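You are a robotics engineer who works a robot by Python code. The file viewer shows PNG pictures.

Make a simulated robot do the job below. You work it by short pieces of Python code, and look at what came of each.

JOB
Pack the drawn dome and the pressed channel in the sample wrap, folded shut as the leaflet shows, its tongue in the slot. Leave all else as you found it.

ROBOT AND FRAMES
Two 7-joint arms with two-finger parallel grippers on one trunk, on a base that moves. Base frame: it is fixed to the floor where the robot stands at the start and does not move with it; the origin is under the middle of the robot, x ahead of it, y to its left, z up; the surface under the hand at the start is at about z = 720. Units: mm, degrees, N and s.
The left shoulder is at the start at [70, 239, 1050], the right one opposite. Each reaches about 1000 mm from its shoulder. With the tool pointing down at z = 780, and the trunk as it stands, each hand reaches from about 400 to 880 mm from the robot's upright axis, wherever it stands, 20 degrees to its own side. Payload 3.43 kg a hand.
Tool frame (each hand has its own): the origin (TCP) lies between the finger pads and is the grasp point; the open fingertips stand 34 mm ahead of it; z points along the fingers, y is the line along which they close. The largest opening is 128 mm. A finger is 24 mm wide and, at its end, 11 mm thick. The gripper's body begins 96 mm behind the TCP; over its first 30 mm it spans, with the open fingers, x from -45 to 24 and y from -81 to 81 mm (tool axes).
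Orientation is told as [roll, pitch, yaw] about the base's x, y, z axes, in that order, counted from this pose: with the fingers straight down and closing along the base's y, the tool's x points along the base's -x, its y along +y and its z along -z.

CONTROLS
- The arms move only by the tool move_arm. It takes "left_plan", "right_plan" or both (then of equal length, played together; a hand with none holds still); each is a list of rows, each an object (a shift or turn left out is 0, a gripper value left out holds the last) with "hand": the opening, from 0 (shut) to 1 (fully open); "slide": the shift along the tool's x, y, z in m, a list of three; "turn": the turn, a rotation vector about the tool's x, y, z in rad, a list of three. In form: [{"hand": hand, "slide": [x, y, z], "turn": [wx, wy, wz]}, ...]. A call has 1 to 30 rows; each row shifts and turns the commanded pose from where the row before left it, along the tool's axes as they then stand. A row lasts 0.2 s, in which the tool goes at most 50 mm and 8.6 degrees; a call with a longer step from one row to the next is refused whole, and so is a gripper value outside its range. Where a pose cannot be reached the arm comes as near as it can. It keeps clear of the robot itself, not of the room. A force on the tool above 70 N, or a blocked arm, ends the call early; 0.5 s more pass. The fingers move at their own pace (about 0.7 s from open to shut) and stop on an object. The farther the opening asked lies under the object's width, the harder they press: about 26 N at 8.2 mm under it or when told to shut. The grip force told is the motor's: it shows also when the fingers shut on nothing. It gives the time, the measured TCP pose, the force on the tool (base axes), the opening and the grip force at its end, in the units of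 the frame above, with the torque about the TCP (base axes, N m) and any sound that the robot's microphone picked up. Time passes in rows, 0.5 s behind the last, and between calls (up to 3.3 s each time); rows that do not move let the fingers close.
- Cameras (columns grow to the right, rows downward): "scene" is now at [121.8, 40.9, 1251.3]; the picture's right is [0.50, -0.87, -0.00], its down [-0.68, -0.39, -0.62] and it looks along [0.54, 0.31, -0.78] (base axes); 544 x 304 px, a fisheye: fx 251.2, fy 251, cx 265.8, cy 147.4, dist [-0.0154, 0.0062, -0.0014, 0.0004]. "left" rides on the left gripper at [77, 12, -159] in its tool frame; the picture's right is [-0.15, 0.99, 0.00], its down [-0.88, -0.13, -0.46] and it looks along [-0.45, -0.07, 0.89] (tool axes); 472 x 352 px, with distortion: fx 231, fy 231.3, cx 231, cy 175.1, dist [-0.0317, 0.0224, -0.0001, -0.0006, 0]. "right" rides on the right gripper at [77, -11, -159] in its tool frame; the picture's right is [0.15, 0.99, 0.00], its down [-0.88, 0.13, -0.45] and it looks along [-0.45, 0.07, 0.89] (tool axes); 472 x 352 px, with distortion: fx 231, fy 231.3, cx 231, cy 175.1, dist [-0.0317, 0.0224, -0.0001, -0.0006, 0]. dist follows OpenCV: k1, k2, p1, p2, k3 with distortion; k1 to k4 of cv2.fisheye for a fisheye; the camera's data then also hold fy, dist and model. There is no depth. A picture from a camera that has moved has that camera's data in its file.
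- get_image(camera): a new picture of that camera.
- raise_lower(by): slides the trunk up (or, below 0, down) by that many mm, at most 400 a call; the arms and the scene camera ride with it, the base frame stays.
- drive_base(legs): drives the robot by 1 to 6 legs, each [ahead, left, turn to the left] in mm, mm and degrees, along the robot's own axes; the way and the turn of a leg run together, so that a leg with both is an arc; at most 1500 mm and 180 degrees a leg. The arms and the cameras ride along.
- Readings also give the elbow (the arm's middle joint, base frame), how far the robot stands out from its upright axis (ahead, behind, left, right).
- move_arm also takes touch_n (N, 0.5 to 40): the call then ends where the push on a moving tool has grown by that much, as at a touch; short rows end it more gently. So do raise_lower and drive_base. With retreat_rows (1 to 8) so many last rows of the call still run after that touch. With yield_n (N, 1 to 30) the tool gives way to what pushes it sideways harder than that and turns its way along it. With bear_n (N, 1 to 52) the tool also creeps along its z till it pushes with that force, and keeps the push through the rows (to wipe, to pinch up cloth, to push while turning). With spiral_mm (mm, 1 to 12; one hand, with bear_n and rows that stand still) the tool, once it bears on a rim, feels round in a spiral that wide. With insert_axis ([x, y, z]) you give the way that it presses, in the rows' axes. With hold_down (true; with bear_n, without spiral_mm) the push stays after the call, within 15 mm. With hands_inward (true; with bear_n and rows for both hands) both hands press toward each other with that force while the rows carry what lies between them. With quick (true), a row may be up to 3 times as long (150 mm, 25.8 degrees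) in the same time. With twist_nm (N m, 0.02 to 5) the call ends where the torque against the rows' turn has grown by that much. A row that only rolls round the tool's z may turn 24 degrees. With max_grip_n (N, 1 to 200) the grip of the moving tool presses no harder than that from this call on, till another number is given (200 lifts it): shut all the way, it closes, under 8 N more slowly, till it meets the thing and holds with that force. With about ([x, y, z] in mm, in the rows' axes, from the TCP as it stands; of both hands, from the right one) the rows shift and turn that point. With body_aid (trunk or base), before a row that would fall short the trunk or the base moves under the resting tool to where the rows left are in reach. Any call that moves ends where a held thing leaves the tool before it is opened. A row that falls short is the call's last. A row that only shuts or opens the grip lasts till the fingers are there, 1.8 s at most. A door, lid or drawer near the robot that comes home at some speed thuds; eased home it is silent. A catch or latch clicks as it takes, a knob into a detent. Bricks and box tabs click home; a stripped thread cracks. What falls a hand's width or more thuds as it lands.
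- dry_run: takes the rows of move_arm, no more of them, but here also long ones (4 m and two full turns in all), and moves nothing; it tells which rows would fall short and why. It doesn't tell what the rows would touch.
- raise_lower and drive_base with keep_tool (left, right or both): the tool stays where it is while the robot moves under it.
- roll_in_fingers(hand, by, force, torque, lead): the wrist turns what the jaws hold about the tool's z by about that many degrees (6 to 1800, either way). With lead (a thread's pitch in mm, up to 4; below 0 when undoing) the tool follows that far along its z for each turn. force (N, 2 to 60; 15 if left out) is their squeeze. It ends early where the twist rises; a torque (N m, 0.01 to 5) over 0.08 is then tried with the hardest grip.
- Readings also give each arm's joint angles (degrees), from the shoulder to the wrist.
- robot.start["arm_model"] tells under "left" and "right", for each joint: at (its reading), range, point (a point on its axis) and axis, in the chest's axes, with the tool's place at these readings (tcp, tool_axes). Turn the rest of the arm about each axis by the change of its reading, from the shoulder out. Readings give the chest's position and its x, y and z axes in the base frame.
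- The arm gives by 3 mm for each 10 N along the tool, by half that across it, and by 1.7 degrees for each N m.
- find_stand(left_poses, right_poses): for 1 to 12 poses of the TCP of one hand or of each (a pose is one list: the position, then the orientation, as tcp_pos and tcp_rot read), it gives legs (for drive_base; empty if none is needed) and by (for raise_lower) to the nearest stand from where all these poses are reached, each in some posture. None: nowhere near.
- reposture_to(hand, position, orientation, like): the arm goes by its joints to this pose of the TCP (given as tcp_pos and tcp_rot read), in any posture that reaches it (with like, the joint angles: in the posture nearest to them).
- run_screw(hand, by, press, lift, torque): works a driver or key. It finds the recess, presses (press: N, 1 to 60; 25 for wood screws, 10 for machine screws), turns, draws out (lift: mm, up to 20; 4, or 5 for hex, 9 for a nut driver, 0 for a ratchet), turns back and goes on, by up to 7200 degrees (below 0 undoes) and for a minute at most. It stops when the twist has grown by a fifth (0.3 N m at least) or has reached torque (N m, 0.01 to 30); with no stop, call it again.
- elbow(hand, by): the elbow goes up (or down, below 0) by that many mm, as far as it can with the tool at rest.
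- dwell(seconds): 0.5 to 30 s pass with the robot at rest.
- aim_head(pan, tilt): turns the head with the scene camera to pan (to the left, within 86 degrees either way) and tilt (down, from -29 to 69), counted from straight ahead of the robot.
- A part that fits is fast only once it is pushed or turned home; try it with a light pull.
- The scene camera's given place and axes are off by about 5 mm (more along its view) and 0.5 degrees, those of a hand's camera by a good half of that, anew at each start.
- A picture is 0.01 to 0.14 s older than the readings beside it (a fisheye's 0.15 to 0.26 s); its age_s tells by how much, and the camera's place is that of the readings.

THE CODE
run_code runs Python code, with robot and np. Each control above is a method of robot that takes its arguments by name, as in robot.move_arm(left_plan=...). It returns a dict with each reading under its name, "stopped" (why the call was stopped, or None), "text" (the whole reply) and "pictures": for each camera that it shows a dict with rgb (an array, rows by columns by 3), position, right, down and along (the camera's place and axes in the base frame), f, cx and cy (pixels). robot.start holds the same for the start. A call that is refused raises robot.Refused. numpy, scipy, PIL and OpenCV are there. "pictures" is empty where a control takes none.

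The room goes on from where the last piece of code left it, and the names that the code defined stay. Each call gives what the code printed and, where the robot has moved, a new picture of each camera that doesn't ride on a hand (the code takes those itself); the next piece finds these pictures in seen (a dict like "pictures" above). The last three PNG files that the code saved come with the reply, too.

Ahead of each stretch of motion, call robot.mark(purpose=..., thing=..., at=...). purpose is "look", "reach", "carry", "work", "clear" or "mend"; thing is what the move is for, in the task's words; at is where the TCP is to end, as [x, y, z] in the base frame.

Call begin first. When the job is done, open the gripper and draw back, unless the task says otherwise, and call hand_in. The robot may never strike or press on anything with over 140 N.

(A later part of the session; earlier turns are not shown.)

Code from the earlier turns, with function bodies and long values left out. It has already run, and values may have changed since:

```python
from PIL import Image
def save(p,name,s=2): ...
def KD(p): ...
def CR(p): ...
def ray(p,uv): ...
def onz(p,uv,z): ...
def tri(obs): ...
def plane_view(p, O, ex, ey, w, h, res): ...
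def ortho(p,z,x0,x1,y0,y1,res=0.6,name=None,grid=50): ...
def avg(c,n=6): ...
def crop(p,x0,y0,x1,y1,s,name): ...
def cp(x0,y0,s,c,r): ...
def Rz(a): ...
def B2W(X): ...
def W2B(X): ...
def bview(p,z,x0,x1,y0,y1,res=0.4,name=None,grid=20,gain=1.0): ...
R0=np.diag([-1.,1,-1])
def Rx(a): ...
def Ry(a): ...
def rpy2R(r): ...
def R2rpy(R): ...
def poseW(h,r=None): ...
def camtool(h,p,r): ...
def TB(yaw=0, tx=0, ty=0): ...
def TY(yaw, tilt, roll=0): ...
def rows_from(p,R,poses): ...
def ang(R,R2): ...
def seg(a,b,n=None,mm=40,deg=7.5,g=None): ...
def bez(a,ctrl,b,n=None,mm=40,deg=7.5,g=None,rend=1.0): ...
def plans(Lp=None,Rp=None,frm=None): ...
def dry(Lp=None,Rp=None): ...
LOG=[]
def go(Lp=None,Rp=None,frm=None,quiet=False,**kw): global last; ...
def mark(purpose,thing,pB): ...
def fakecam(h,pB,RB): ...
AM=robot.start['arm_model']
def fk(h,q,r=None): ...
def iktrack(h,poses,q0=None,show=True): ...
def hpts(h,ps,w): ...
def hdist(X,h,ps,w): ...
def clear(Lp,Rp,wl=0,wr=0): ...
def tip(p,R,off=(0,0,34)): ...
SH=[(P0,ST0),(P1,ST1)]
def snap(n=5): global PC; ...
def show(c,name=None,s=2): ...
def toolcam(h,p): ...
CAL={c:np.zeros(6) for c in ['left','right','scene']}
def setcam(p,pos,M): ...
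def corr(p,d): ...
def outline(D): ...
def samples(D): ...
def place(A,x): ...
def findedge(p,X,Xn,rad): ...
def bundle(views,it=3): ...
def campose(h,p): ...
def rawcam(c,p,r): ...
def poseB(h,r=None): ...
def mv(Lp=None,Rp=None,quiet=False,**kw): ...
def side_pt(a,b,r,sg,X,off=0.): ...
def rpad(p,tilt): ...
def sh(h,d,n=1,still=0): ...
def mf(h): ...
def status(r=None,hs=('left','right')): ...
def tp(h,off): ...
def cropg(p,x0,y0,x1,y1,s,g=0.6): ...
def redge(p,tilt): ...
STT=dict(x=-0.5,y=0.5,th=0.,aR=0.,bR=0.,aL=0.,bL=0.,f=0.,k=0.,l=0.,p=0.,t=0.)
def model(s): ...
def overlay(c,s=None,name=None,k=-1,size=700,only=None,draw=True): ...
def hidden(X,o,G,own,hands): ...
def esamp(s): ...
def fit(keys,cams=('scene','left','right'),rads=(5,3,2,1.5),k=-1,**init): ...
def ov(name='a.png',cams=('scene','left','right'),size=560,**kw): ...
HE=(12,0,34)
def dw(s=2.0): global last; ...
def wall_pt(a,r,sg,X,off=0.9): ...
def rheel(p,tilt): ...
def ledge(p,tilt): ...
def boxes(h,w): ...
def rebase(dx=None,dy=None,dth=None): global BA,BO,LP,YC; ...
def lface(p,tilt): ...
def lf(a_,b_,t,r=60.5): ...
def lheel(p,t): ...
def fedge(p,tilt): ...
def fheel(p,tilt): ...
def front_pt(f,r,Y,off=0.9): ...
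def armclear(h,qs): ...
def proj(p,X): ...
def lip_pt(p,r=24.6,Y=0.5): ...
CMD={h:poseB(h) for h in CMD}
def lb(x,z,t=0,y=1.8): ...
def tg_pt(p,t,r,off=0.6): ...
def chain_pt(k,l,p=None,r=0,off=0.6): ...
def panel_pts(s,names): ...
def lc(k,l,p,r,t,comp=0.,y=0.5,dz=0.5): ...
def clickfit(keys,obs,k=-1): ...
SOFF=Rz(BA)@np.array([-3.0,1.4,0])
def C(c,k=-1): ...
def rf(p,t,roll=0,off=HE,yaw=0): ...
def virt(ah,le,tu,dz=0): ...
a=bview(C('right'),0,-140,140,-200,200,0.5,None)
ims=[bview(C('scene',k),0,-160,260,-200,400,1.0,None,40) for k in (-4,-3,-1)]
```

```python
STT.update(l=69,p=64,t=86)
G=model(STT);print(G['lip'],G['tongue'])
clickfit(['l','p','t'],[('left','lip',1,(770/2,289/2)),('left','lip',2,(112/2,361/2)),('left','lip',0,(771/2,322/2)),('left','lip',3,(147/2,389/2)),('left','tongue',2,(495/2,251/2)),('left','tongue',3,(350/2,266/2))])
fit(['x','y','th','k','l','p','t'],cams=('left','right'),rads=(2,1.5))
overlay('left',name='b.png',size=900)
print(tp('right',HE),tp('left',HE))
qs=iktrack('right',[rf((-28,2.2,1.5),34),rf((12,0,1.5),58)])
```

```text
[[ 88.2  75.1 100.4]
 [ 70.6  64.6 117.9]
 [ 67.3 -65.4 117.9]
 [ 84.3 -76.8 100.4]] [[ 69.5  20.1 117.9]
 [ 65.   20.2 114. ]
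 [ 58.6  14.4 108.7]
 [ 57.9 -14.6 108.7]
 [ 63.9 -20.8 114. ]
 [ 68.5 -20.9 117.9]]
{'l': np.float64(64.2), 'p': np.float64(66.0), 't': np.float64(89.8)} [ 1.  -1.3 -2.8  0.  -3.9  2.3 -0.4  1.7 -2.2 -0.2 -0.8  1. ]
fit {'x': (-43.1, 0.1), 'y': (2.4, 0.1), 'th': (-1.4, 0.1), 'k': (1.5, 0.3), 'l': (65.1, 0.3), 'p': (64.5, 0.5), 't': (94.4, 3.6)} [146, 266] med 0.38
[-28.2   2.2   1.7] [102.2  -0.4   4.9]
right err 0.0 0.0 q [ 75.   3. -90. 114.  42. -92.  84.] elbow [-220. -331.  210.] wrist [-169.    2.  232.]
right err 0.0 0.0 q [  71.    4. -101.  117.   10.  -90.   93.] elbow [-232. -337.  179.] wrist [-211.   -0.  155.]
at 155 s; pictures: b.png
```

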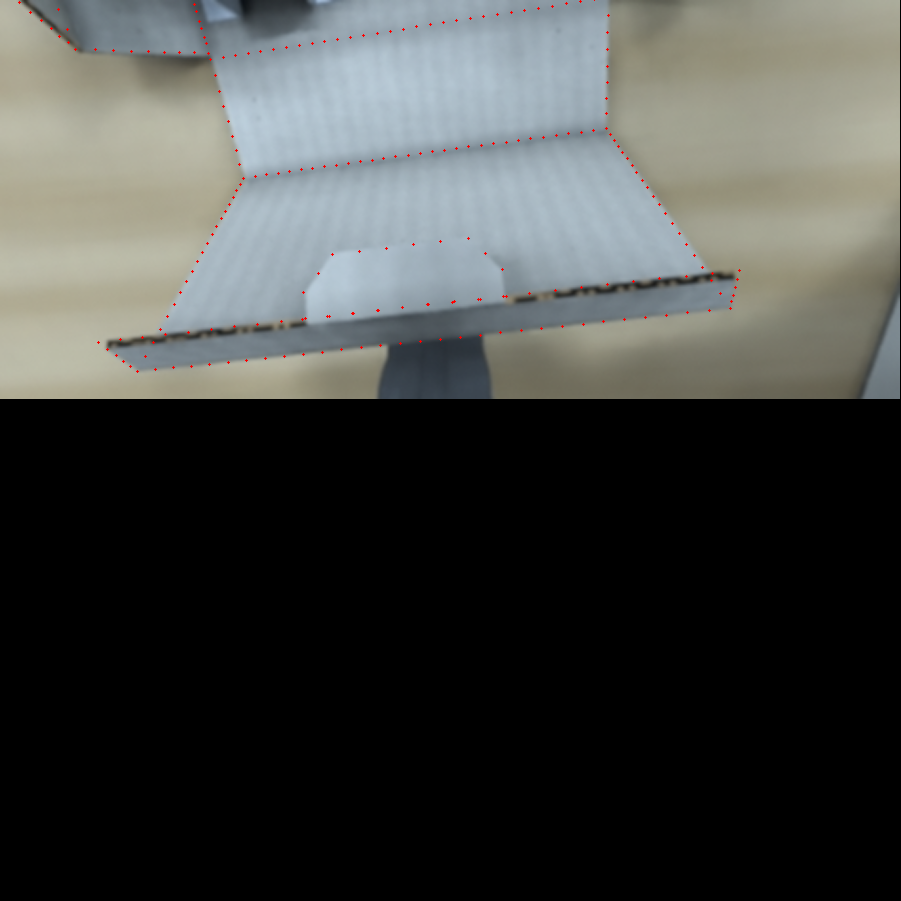

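```python
CMD['right']=rf((-28.2,2.2,0.6),34)
Rp=[rf((-28.2,2.2,-2.6),34)]*2+[rf((-28.2+43*u,2.2-2.2*u,-2.6),34+24*u) for u in (0.5-0.5*np.cos(np.linspace(0,np.pi,9)[1:]))]
clear([CMD['left']],Rp)
s=dict(STT,x=0,y=0)
print(hdist(panel_pts(s,['front']),'right',Rp[-1],0),hdist(panel_pts(s,['flapL','flapR']),'right',Rp[-1],0))
for k in (60,70,80,85,90,95): print(k,hdist(panel_pts(dict(s,k=k,l=65),['lid','lip','tongue']),'right',Rp[-1],0))
mark('mend','sample wrap',Rp[-1][0])
mv(None,Rp+[Rp[-1]]*2)
snap();STT.update(x=-1,y=0.3)
fit(['x','y','th','aL','aR','bL','bR','f'],cams=('right',),rads=(6,4,3,2,1.5))
overlay('right',name='a.png',size=900);save(PC['left'],'b.png')
print(tp('right',HE),tp('left',HE))
```

```text
min clearance hand-hand, L-leaflet, R-leaflet, L z, R z: [ 75.1 140.8 210.6   3.7  -2.6]
8.914868573868363 36.866631343374046
60 49.33813927524681
70 33.645684453058834
80 16.87421510017216
85 6.420765412902572
90 0.0
95 0.0
t 157.9 stopped: None 
  left tcp [115.3  -0.5  38.7] tip [113.4  -0.7   4.7] F [ 0.3 -1.3 -0.9] mean [0.22, -0.07, 0.11] T [0.01, -0.0, 0.01] g 0.0 18.3
  right tcp [-7.7 -0.1 29.8] tip [21.3 -0.2 12.2] F [-0.4  0.1  9.9] mean [0.49, 0.1, 11.1] T [-0.0, -0.22, 0.03] g 0.0 14.9
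     rpy [ -0.1 -58.7  -0.1] elbow [-235. -335.  177.] j [  71.    4. -101.  117.    9.  -90.   92.]
     right meas-cmd [-0.1 -0.1  4.2] [-0.  -0.7 -0.2]
fit {'x': (11.2, 0.6), 'y': (-14.6, 1.8), 'th': (0.2, 0.8), 'aL': (48.3, 1.5), 'aR': (41.9, 0.9), 'bL': (45.9, 3.8), 'bR': (67.9, 3.2), 'f': (55.5, 0.3)} [107] med 0.27
[15.1 -0.2  1.9] [101.4  -0.7   5.4]
at 158 s; pictures: scene, a.png, b.png
```

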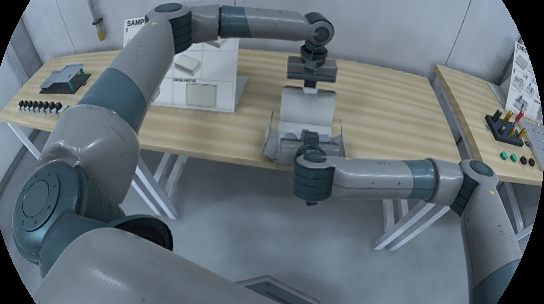

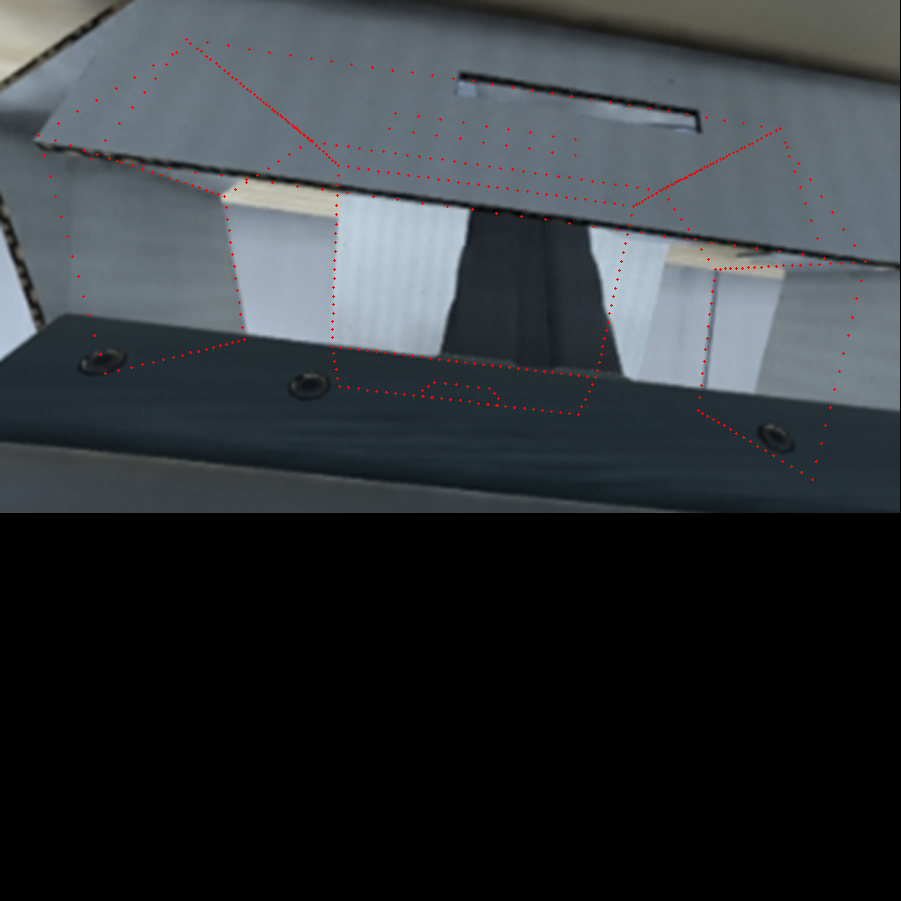

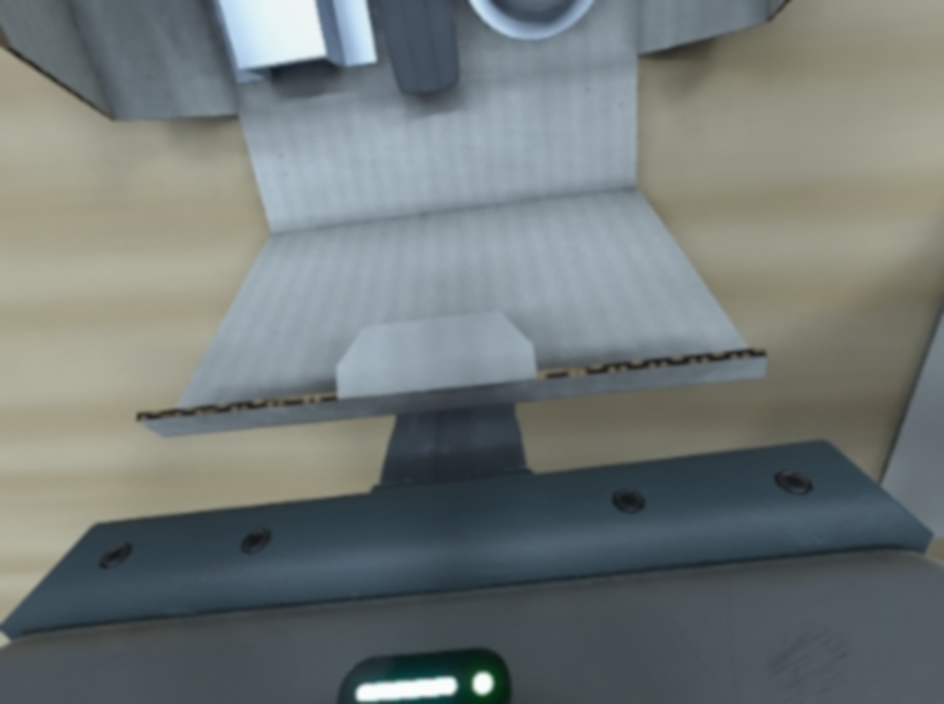

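```python
STT.update(x=-22,y=1,th=-1.4,aL=49.9,aR=45.7,bL=53,bR=65,f=64,k=1.5,l=68,p=64.5,t=90)
clickfit(['x','y','th','l'],[('left','back',1,(637/2,187/2)),('left','back',2,(271/2,233/2)),('left','lip',0,(766/2,375/2)),('left','lip',3,(164/2,436/2))])
fit(['x','y','th','aL','aR','bL','bR','f','k','l','p'],cams=('left','right'),rads=(5,3,2,1.5))
overlay('right',name='a.png',size=900);overlay('left',name='b.png',size=900);overlay('scene',name='c.png',size=600)
```

```text
{'x': np.float64(-24.6), 'y': np.float64(2.8), 'th': np.float64(-1.5), 'l': np.float64(68.7)} [-0.2 -0.5  0.2 -0.   0.4  0.4 -0.5  0.2]
fit {'x': (-25.4, 0.2), 'y': (2.1, 0.2), 'th': (-1.4, 0.1), 'aL': (47.9, 0.5), 'aR': (44.1, 0.7), 'bL': (56.0, 1.2), 'bR': (68.1, 1.0), 'f': (65.6, 0.2), 'k': (2.2, 0.4), 'l': (67.6, 0.4), 'p': (60.5, 0.6)} [167, 133] med 0.29
at 158 s; pictures: a.png, b.png, c.png
```

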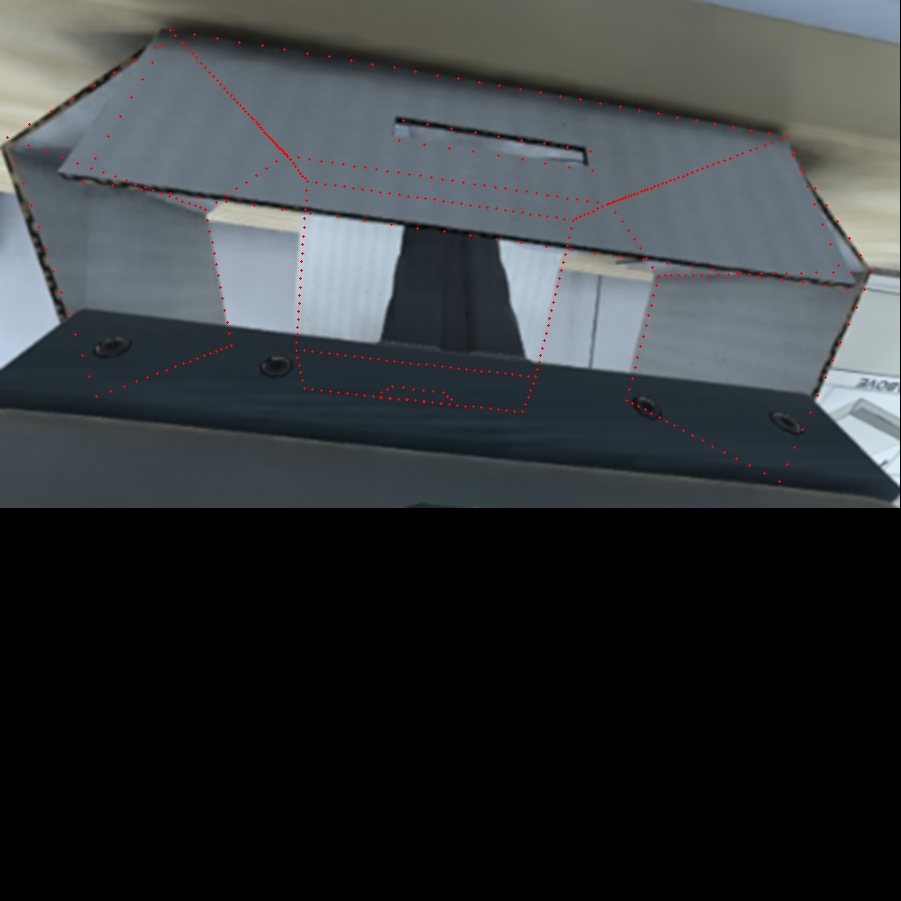

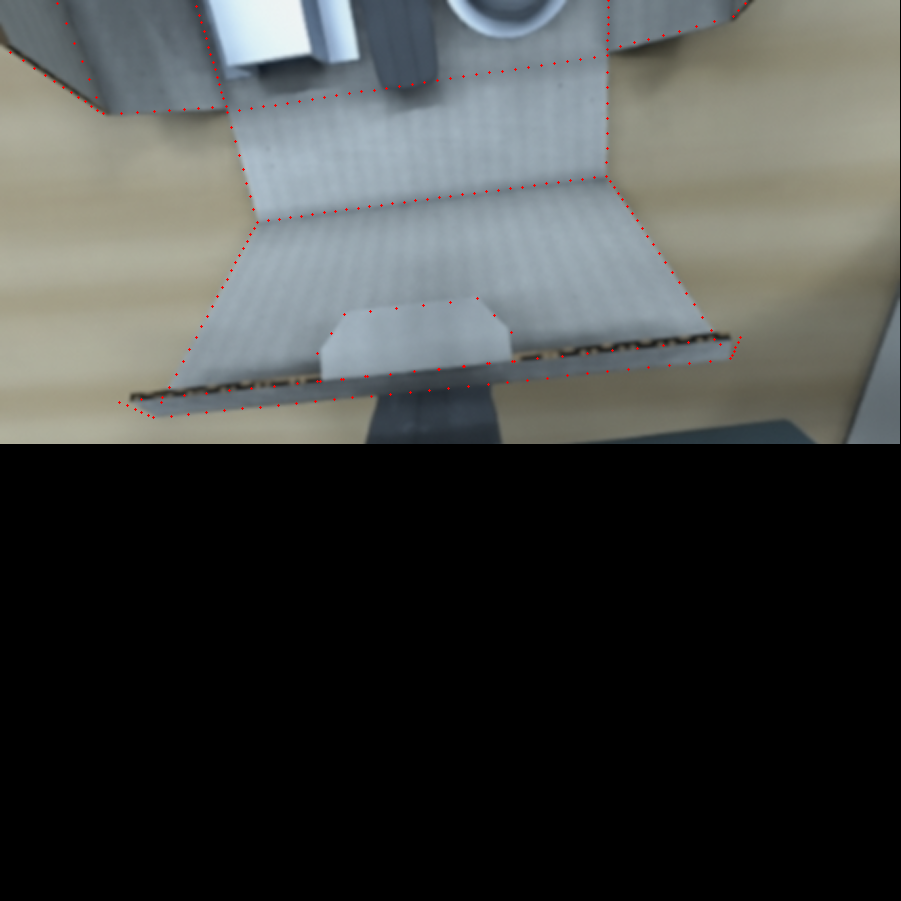

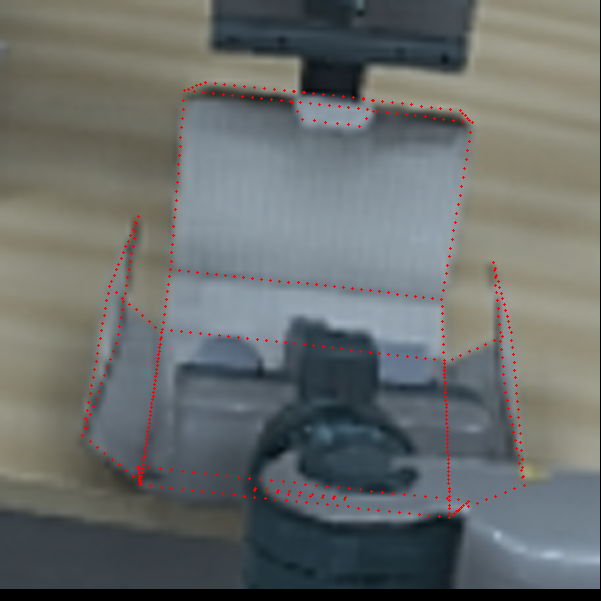

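```python
rebase();STT.update(p=63,t=90)
h=CMD['right'][0]+CMD['right'][1]@np.array(HE);print(h,CMD['left'][0]+CMD['left'][1]@np.array(HE))
Rp=[rf((h[0]-1,h[1],4.5),58),rf((25,-1.3,7),56),rf((3,-1.3,7),53.5),rf((-8,-1.3,3.5),52),rf((-8,-1.3,-2),52),rf((-8,-1.3,-4.2),52)]
Lp=[CMD['left']]*5+[lb(122,4,-3,0),lb(112,3,-3,0),lb(103,2.2,-3,0),lb(97.5,1.6,-3,0),lb(95,1.4,-3,0),lb(93.5,1.4,-3,0)]
Lp+=[Lp[-1]]*3
print(min(hdist(panel_pts(STT,['front']),'right',p,0) for p in Rp));clear(Lp,Rp)
mark('reach','back wall of the sample wrap',Lp[-1][0])
mv(Lp,Rp)
snap();STT.update(l=85)
fit(['x','y','th','k','l','p'],cams=('left','right'),rads=(4,3,2,1.5))
overlay('right',name='a.png',size=700);overlay('left',name='b.png',size=700)
print(tp('right',HE),tp('left',HE))
```

```text
[40.2 -1.1 -2.6] [127.4   1.    5. ]
2.5744018177983605
min clearance hand-hand, L-leaflet, R-leaflet, L z, R z: [ 76.3 140.8 211.8   0.1  -4.2]
t 160.8 stopped: None 
  left tcp [107.3   0.4  35.5] tip [105.7   0.3   1.5] F [ 6.  -0.2  0. ] mean [6.99, -0.34, -0.06] T [-0.02, -0.2, -0.02] g 0.0 18.5
     rpy [-0.1  2.8  0. ] elbow [ 30. 323. 321.] j [ 90.  36. -98.  94.  92. -83.  80.]
  right tcp [-27.6  -0.8  31.8] tip [-0.5 -0.7 11.3] F [-1.  -0.2 14.5] mean [-0.22, 0.14, 15.61] T [0.01, -0.28, -0.01] g 0.0 15.1
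     rpy [ -0.1 -52.9   0.3] elbow [-199. -338.  174.] j [ 70.   4. -99. 123.  15. -98.  93.]
     left meas-cmd [0.1 0.4 0.7] [-0.1 -0.2  0. ]
     right meas-cmd [-0.2  0.5  5.6] [-0.  -0.9  0.2]
fit {'x': (-1.2, 0.1), 'y': (0.0, 0.2), 'th': (0.1, 0.1), 'k': (-4.0, 0.8), 'l': (93.4, 0.9), 'p': (49.3, 1.6)} [155, 176] med 0.55
[-7.7 -0.7  1.7] [93.7  0.3  2.1]
at 161 s; pictures: scene, a.png, b.png
```

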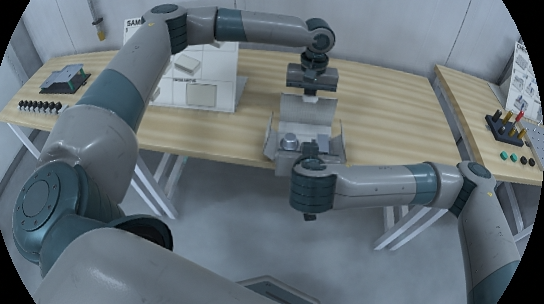

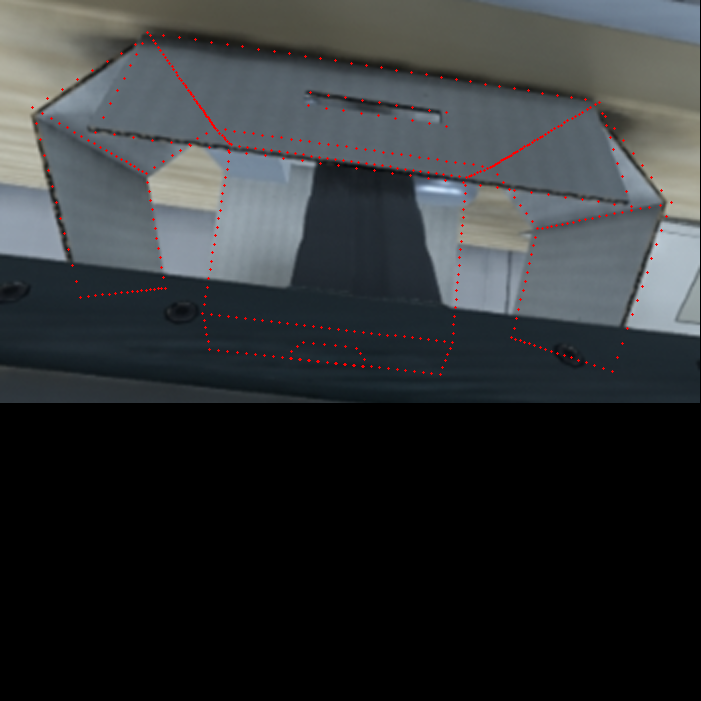

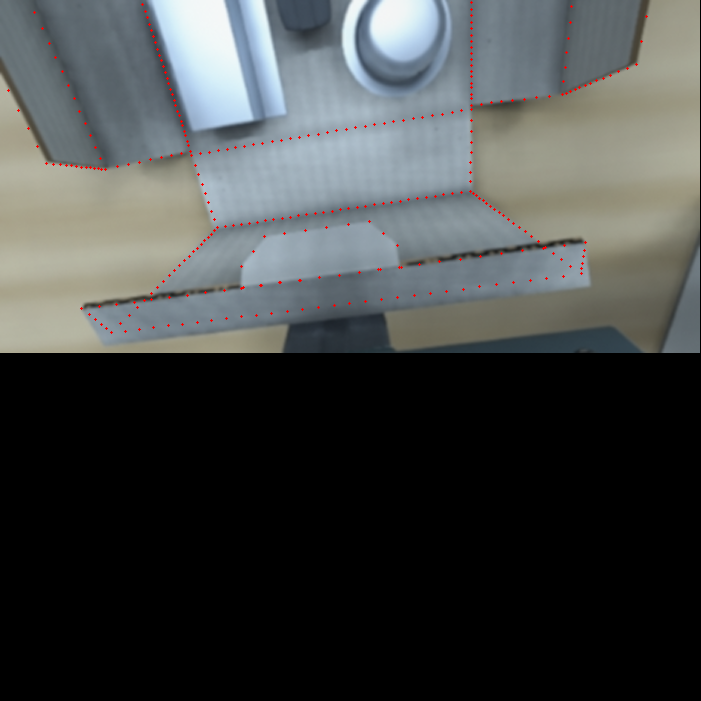

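```python
def arc(k,r,t): return lb(49.8+r*np.cos(np.radians(k)),0.8+r*np.sin(np.radians(k)),t,0)
Lp=[arc(k,43.6-0.6*k/40,-3-3*k/40) for k in (4,9,15,22,29,36,42)]
mark('work','back wall of the sample wrap',arc(88,42.6,-12)[0])
mv(Lp+[Lp[-1]]*2,None)
snap();STT.update(k=38,l=65,p=64)
overlay('right',name='a.png',size=700);overlay('left',name='b.png',size=700);overlay('scene',name='c.png',size=600)
print(tp('right',HE),tp('left',HE))
```

```text
t 162.7 stopped: None 
  left tcp [96.7  0.4 63. ] tip [93.2  0.2 29.2] F [1.4 0.9 0.8] mean [1.22, -0.01, 0.9] T [0.0, -0.05, 0.01] g 0.0 18.4
     rpy [-0.4  5.9  0.1] elbow [ 28. 326. 330.] j [ 92.  36. -96.  94.  97. -86.  80.]
  right tcp [-27.8  -0.7  31.8] tip [-0.7 -0.6 11.3] F [-0.1 -0.2 14.9] mean [-0.24, 0.25, 14.43] T [-0.01, -0.32, -0.06] g 0.0 15.3
     left meas-cmd [-0.6  0.4  1. ] [-0.4 -0.2  0.1]
[-7.9 -0.7  1.8] [81.2  0.2 30.5]
at 163 s; pictures: scene, a.png, b.png, c.png
```

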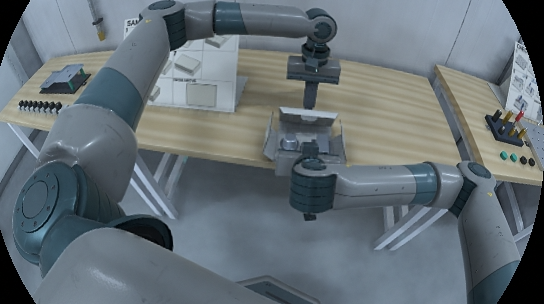

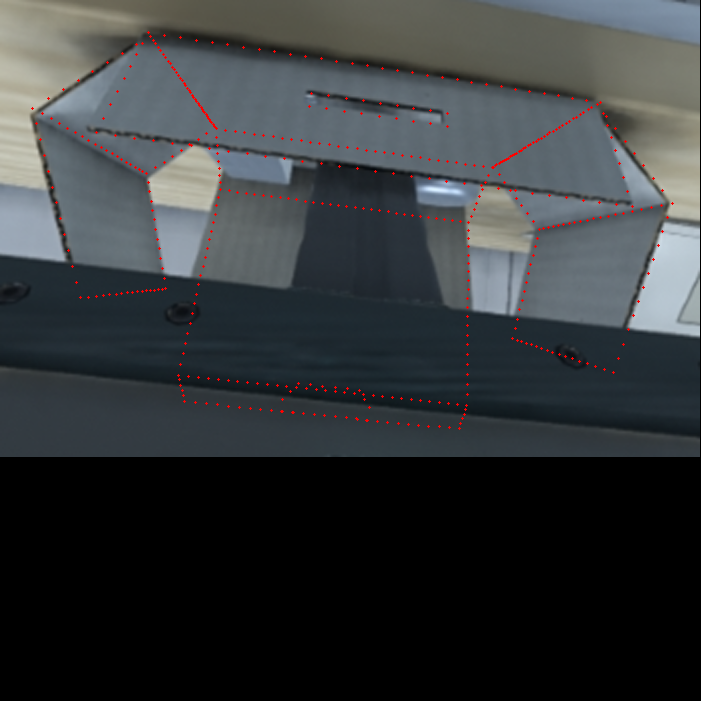

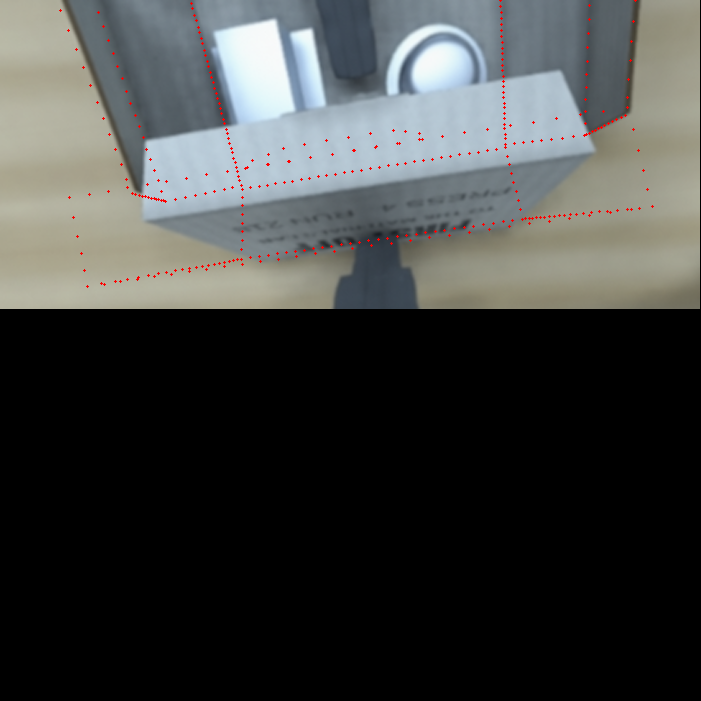

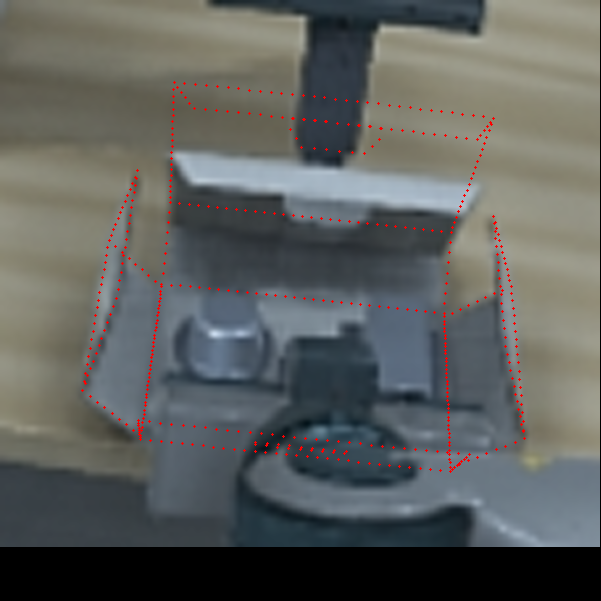

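```python
save(PC['left'],'a.png')
STT.update(k=2,l=113,p=64)
fit(['k','l','p'],cams=('left','scene'),rads=(8,6,4,3,2,1.5))
overlay('left',name='b.png',size=700);overlay('scene',name='c.png',size=600)
```

```text
fit {'k': (2.4, 0.6), 'l': (113.1, 0.6), 'p': (59.4, 1.8)} [109, 253] med 0.26
at 163 s; pictures: a.png, b.png, c.png
```

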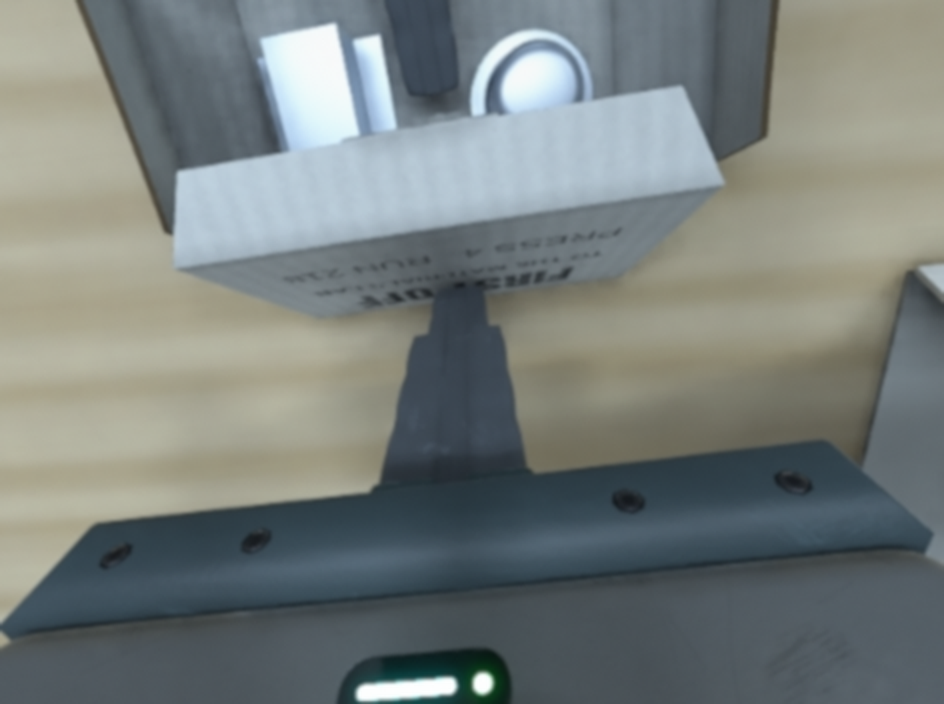

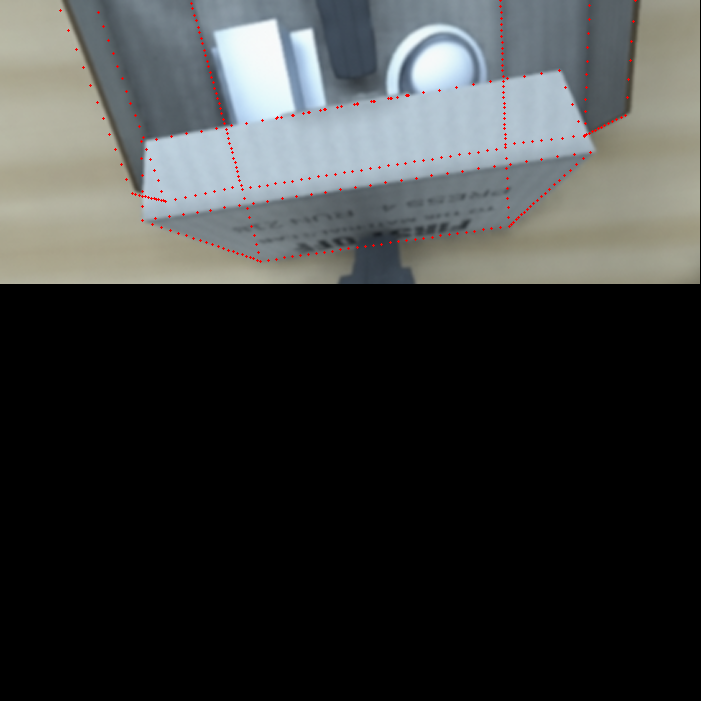

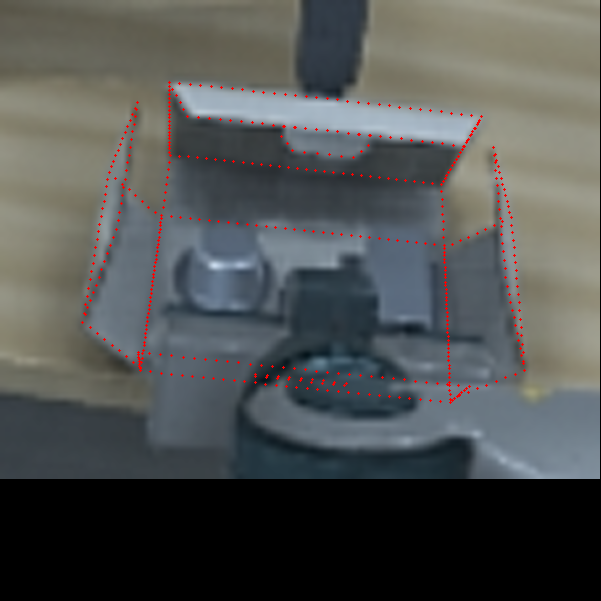

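```python
def arc(k,r,t,c=48.2): return lb(c+r*np.cos(np.radians(k)),0.3+r*np.sin(np.radians(k)),t,0)
Rp=[rf((-7.5,-1.3,-6),52),rf((-7,-1.3,-7.5),52)]+[rf((-7,-1.3,-7.5),52)]*3+[rf((-6,-1.3,-7.5),52)]
Lp=[lb(90,20,-4,0),lb(96,8,-2,0),lb(97.5,1,-1,0),lb(96.5,-1.0,-1,0),lb(94.5,-1.0,-1,0),lb(92.5,-1.0,-1,0),lb(91.7,-0.2,-1,0),lb(91.0,2,-1,0),lb(90.3,4.5,-1.2,0),lb(89.6,7.5,-1.5,0),lb(88.7,11,-2,0)]+[arc(k,42.2,-k/7) for k in (21,28,35,42)]
mark('mend','back wall of the sample wrap',Lp[-1][0])
mv(Lp+[Lp[-1]]*2,Rp)
snap();STT.update(x=-2.5,k=41,l=65,p=64)
overlay('right',name='a.png',size=700);overlay('left',name='b.png',size=700);overlay('scene',name='c.png',size=600)
print(tp('right',HE),tp('left',HE))
```

```text
t 166.2 stopped: None 
  left tcp [95.2 -2.3 61.9] tip [91.9 -2.4 28.1] F [ 2.9  0.7 -0.5] mean [4.12, 0.56, -0.2] T [0.0, -0.12, -0.04] g 0.0 18.6
     rpy [-0.1  5.5  0.2] elbow [ 29. 324. 330.] j [ 92.  36. -96.  95.  96. -85.  80.]
  right tcp [-26.3   1.   31.5] tip [ 1.   1.  11.2] F [-1.1  0.7 20.6] mean [-0.13, 0.3, 21.25] T [0.05, -0.43, 0.02] g 0.0 15.0
     rpy [  0.2 -53.3  -0.1] elbow [-202. -339.  170.] j [ 70.   4. -99. 123.  14. -98.  93.]
     left meas-cmd [ 0.1 -2.3  0.8] [-0.1 -0.5  0.2]
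     right meas-cmd [-0.9  2.3  8.6] [ 0.1 -1.3  0.1]
[-6.2  1.   1.6] [79.9 -2.4 29.2]
at 166 s; pictures: scene, a.png, b.png, c.png
```

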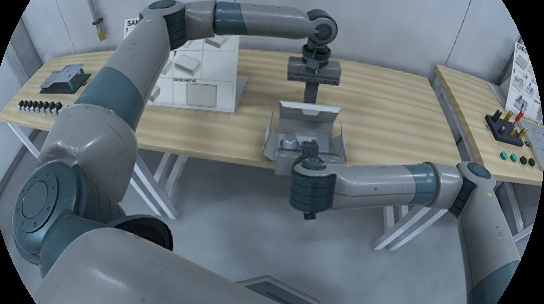

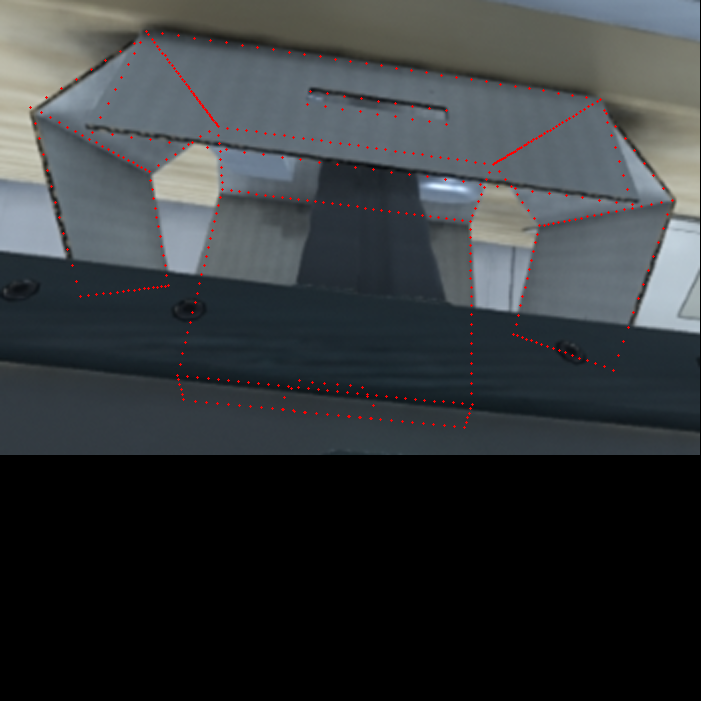

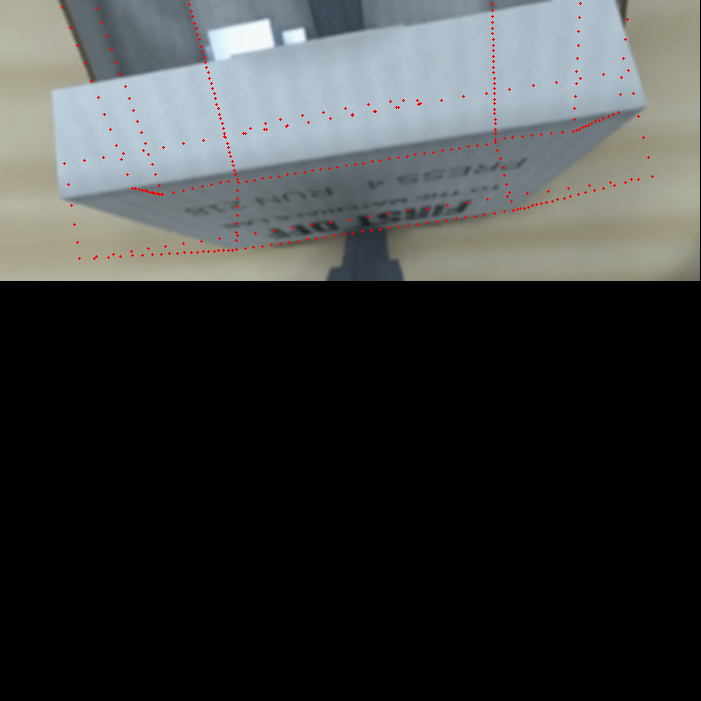

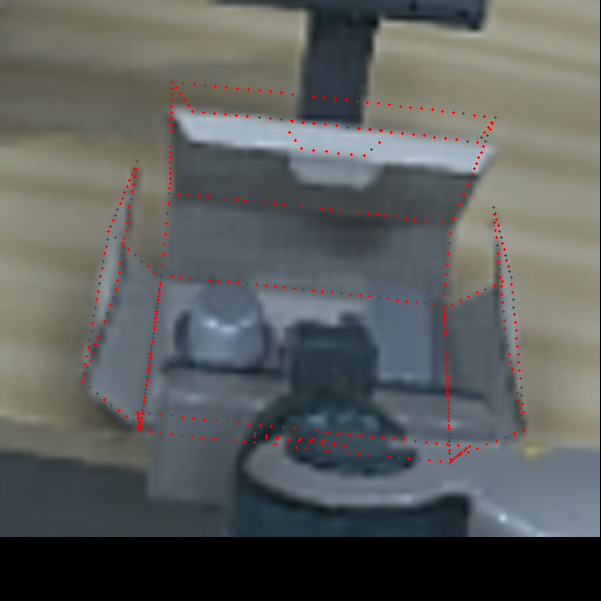

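```python
STT.update(x=-2.5,k=42,l=73,p=62)
fit(['x','y','th','k','l','p','f'],cams=('left','scene','right'),rads=(8,6,4,3,2,1.5))
ov('a.png')
for k in (60,70,80,85,90,95): print(k,hdist(panel_pts(dict(STT,k=k),['lid','lip','tongue']),'right',poseB('right'),0))
```

```text
fit {'x': (-3.8, 0.2), 'y': (-0.4, 0.2), 'th': (0.1, 0.1), 'k': (44.4, 0.5), 'l': (69.2, 0.7), 'p': (59.7, 1.6), 'f': (65.1, 0.3)} [102, 271, 223] med 0.35
60 48.978951635950985
70 28.71296419489679
80 7.800157648900527
85 0.0
90 0.0
95 0.0
at 166 s; pictures: a.png
```

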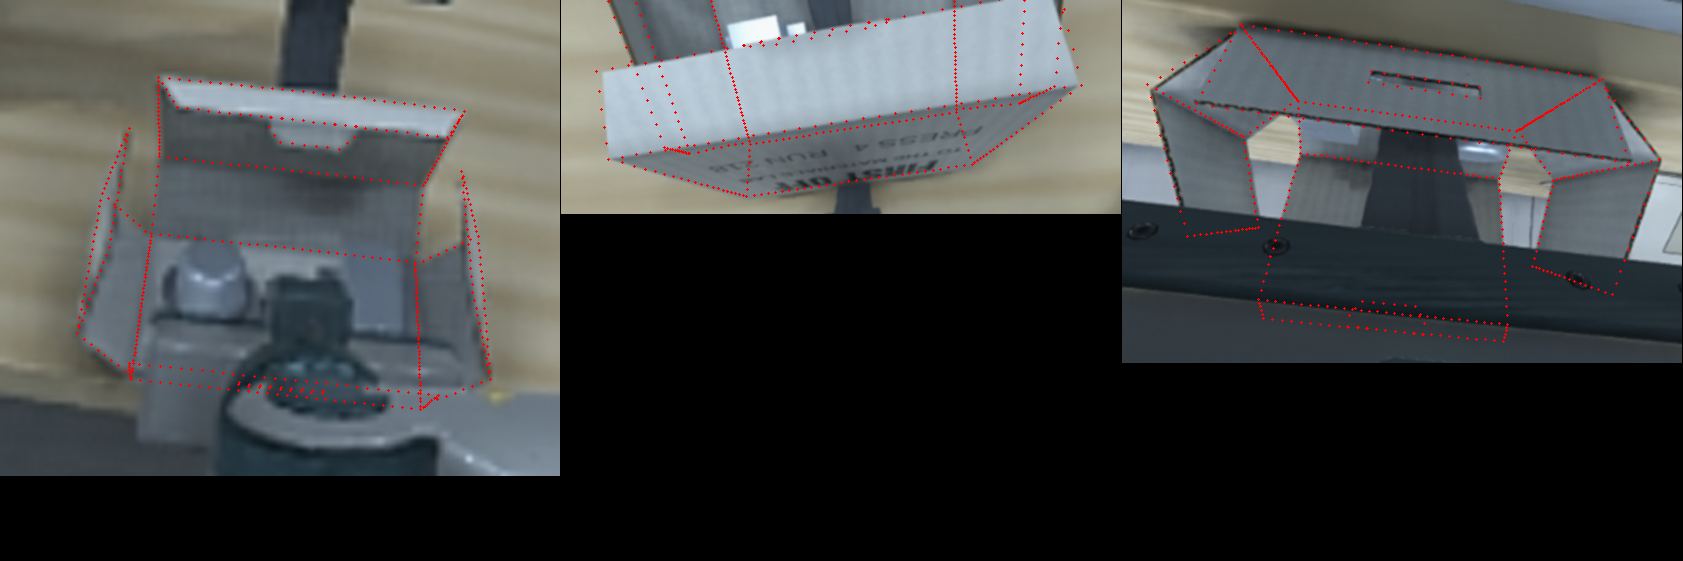

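```python
Lp=[lb(75,29.5,-6.5,1),lb(68,31,-7,1),lb(60,33,-8,1),lb(53,34.5,-9,1),lb(48,35,-10,1),lb(44,35,-10,1)]
clear(Lp,[CMD['right']])
mark('work','back wall of the sample wrap',Lp[-1][0])
mv(Lp+[Lp[-1]]*3,None)
snap();STT.update(k=95,l=55,p=62,t=100)
fit(['k','l','p'],cams=('left','scene','right'),rads=(8,6,4,3,2,1.5))
ov('a.png');save(PC['left'],'b.png')
print(tp('right',HE),tp('left',HE))
```

```text
min clearance hand-hand, L-leaflet, R-leaflet, L z, R z: [ 42.4 145.8 225.3  26.8  -7.5]
t 168.1 stopped: None 
  left tcp [61.7  1.7 67.9] tip [55.9  1.7 34.4] F [ 2.9 -0.4  0.6] mean [2.66, 0.12, 0.29] T [-0.02, -0.09, -0.06] g 0.0 19.1
     rpy [0.  9.9 0.2] elbow [ 29. 331. 331.] j [ 91.  37. -95.  98. 100. -87.  83.]
  right tcp [-26.4   0.9  31.5] tip [ 0.8  0.9 11.2] F [-0.6  0.7 21.3] mean [-0.63, 0.04, 20.94] T [-0.01, -0.44, 0.01] g 0.0 14.9
     left meas-cmd [-0.   0.7  1.5] [ 0.  -0.1  0.2]
fit {'k': (95.2, 0.2), 'l': (55.8, 0.4), 'p': (57.6, 9.3)} [89, 173, 194] med 0.39
[-6.3  0.9  1.5] [44.1  1.7 36.4]
at 168 s; pictures: scene, a.png, b.png
```

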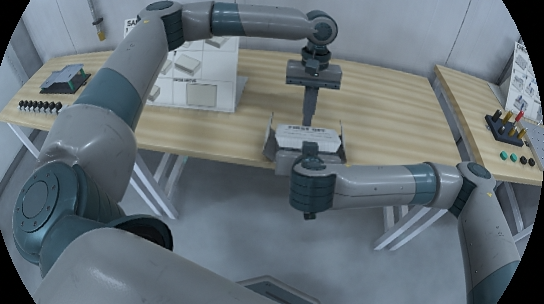

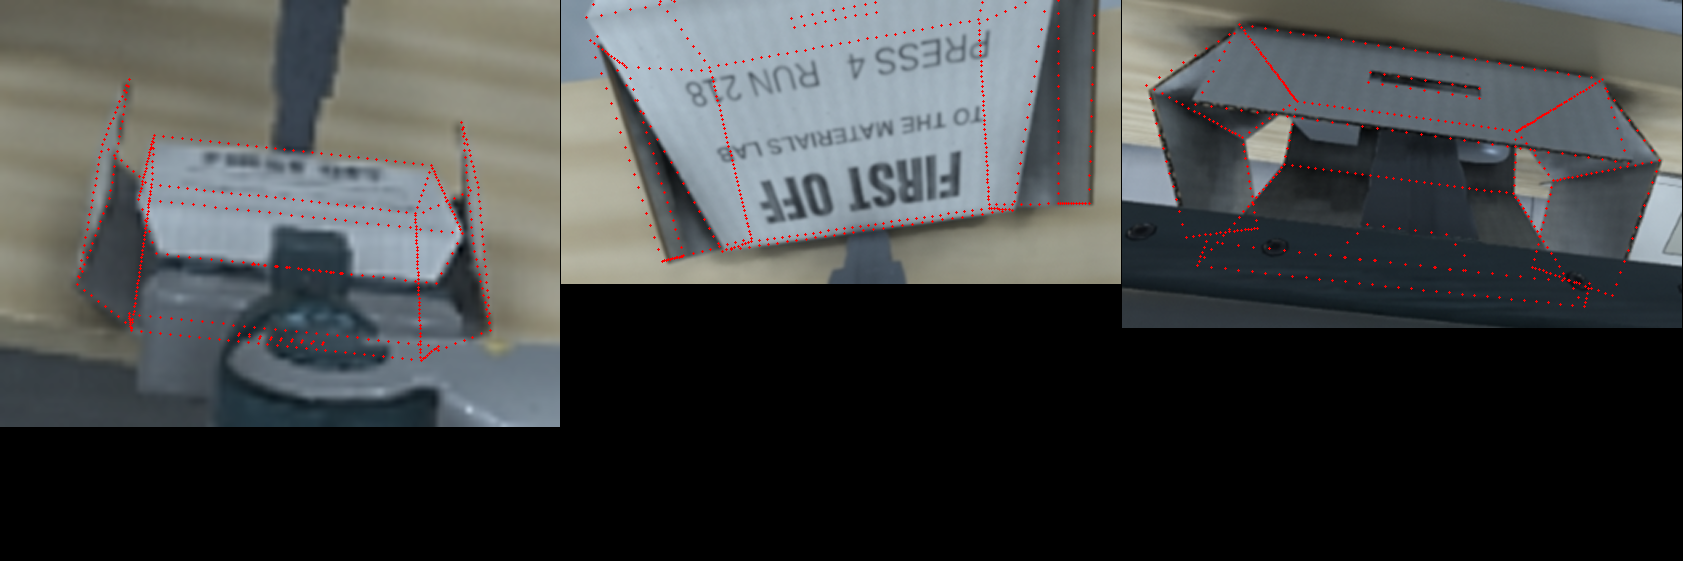

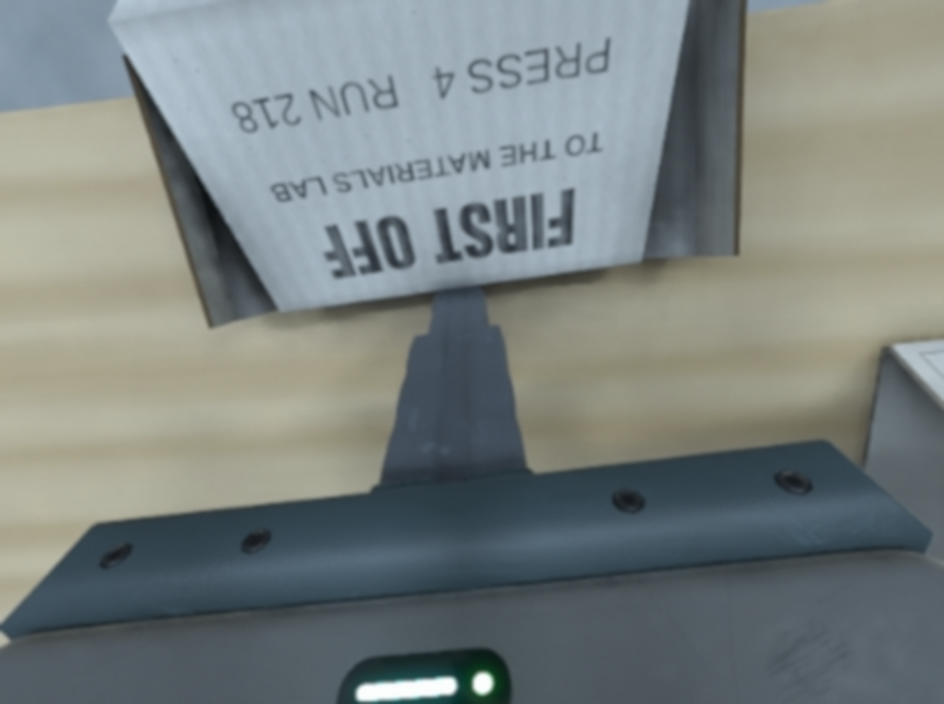

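```python
def VB(t): return Ry(t)@Rz(-90)@R0
def vb(x,z,t,w,which='Bo',y=0.):
    off={'A':(0,w/2,34),'Bi':(0,-w/2,34),'Bo':(0,-w/2-11,34)}[which]
    p,R=tip([x,y,z],VB(t),off);return (p,R,w)
print(VB(10))
D=24
Lp=[lb(52,35,-10,1),lb(66,33,-9,1),lb(82,31,-8,1),lb(100,33,-8,1)]
end=vb(58-3.8+D,116,8,94)
tr=bez(Lp[-1],[Lp[-1][0]+[35,0,15]],end,n=12,deg=8.4)
tr=[(p,R,0 if i<3 else min(94,(i-2)*11)) for i,(p,R,g) in enumerate(tr)]
Lp+=tr
Rp=[CMD['right']]*4+[rf((-6+(D+2)*u,-1.3,-7.5),52) for u in (0.12,0.3,0.5,0.7,0.88,1.0)]+[rf((-6+D,-1.3,-4),52),rf((-6.5+D,-1.3,-1),52)]
for i,p in enumerate(Lp[3:]):
    x=-3.8+D*np.clip((i)/6,0,1)
    print(i,round(hdist(panel_pts(dict(STT,x=x,k=44,l=64),['lid','lip','back']),'left',p,p[2] if len(p)>2 else 0),1),end='; ')
clear(Lp,Rp,94,0)
qs=iktrack('left',[Lp[3],Lp[9],Lp[-1]]);armclear('left',qs)
dry(Lp,None)
```

```text
[[-0.   1.  -0.2]
 [ 1.   0.   0. ]
 [ 0.  -0.2 -1. ]]
0 21.2; 1 22.8; 2 24.8; 3 26.6; 4 25.3; 5 22.5; 6 18.3; 7 16.4; 8 13.7; 9 11.1; 10 7.9; 11 5.5; 12 3.9; min clearance hand-hand, L-leaflet, R-leaflet, L z, R z: [ 59.7 104.9 215.7  27.7  -7.5]
left err 0.0 0.0 q [ 91.  35. -96.  88.  99. -87.  74.] elbow [ 31. 316. 327.] wrist [149.   1. 299.]
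left err 0.0 0.0 q [ 92.  34. -92.  82. 100. -92.  26.] elbow [ 32. 307. 336.] wrist [174.   1. 332.]
left err 0.0 0.0 q [ 94.  34. -89.  82. 101. -96. -19.] elbow [ 31. 306. 351.] wrist [173.  -0. 375.]
left arm axis to leaflet [155. 154. 168.]
every row is in reach
at 168 s; pictures: scene
```

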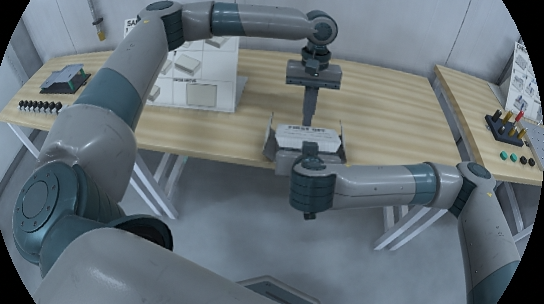

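```python
Lp=Lp[:4]
end=vb(63-3.8+D,116,8,94)
tr=bez(Lp[-1],[Lp[-1][0]+[35,0,15]],end,n=12,deg=8.4)
Lp+=[(p,R,0 if i<3 else min(94,(i-2)*11)) for i,(p,R,g) in enumerate(tr)]
mark('reach','lid of the sample wrap',Lp[-1][0])
mv(Lp,Rp)
snap();STT.update(x=18,k=48,l=65,p=62,t=90)
ov('a.png');save(PC['left'],'b.png');save(PC['right'],'c.png')
print(tp('right',HE),tp('left',(0,-58,34)))
```

```text
t 171.9 stopped: None 
  left tcp [145.2  -0.1 141.2] tip [140.2  -0.1 107.6] F [ 0.4 -0.1  0.7] mean None T [0.0, 0.01, -0.01] g 94.2 0.1
     rpy [ -8.4  -0.  -90. ] elbow [ 33. 305. 355.] j [ 95.  33. -89.  81. 101. -97. -19.]
  right tcp [-1.9 -0.2 32.1] tip [25.  -0.2 11.3] F [-0.2 -0.6  6.6] mean None T [0.02, -0.15, 0.05] g 0.0 15.1
     rpy [ -0.3 -52.3   0.4] elbow [-197. -341.  178.] j [ 71.   4. -98. 119.  17. -94.  91.]
     left meas-cmd [-0.2 -0.1 -0.4] [-0.   0.4 -0. ]
     right meas-cmd [-0.   1.1  2.8] [-0.2 -0.3  0.2]
[17.6 -0.2  1.9] [ 82.8  -0.1 116.1]
at 172 s; pictures: scene, a.png, b.png, c.png
```

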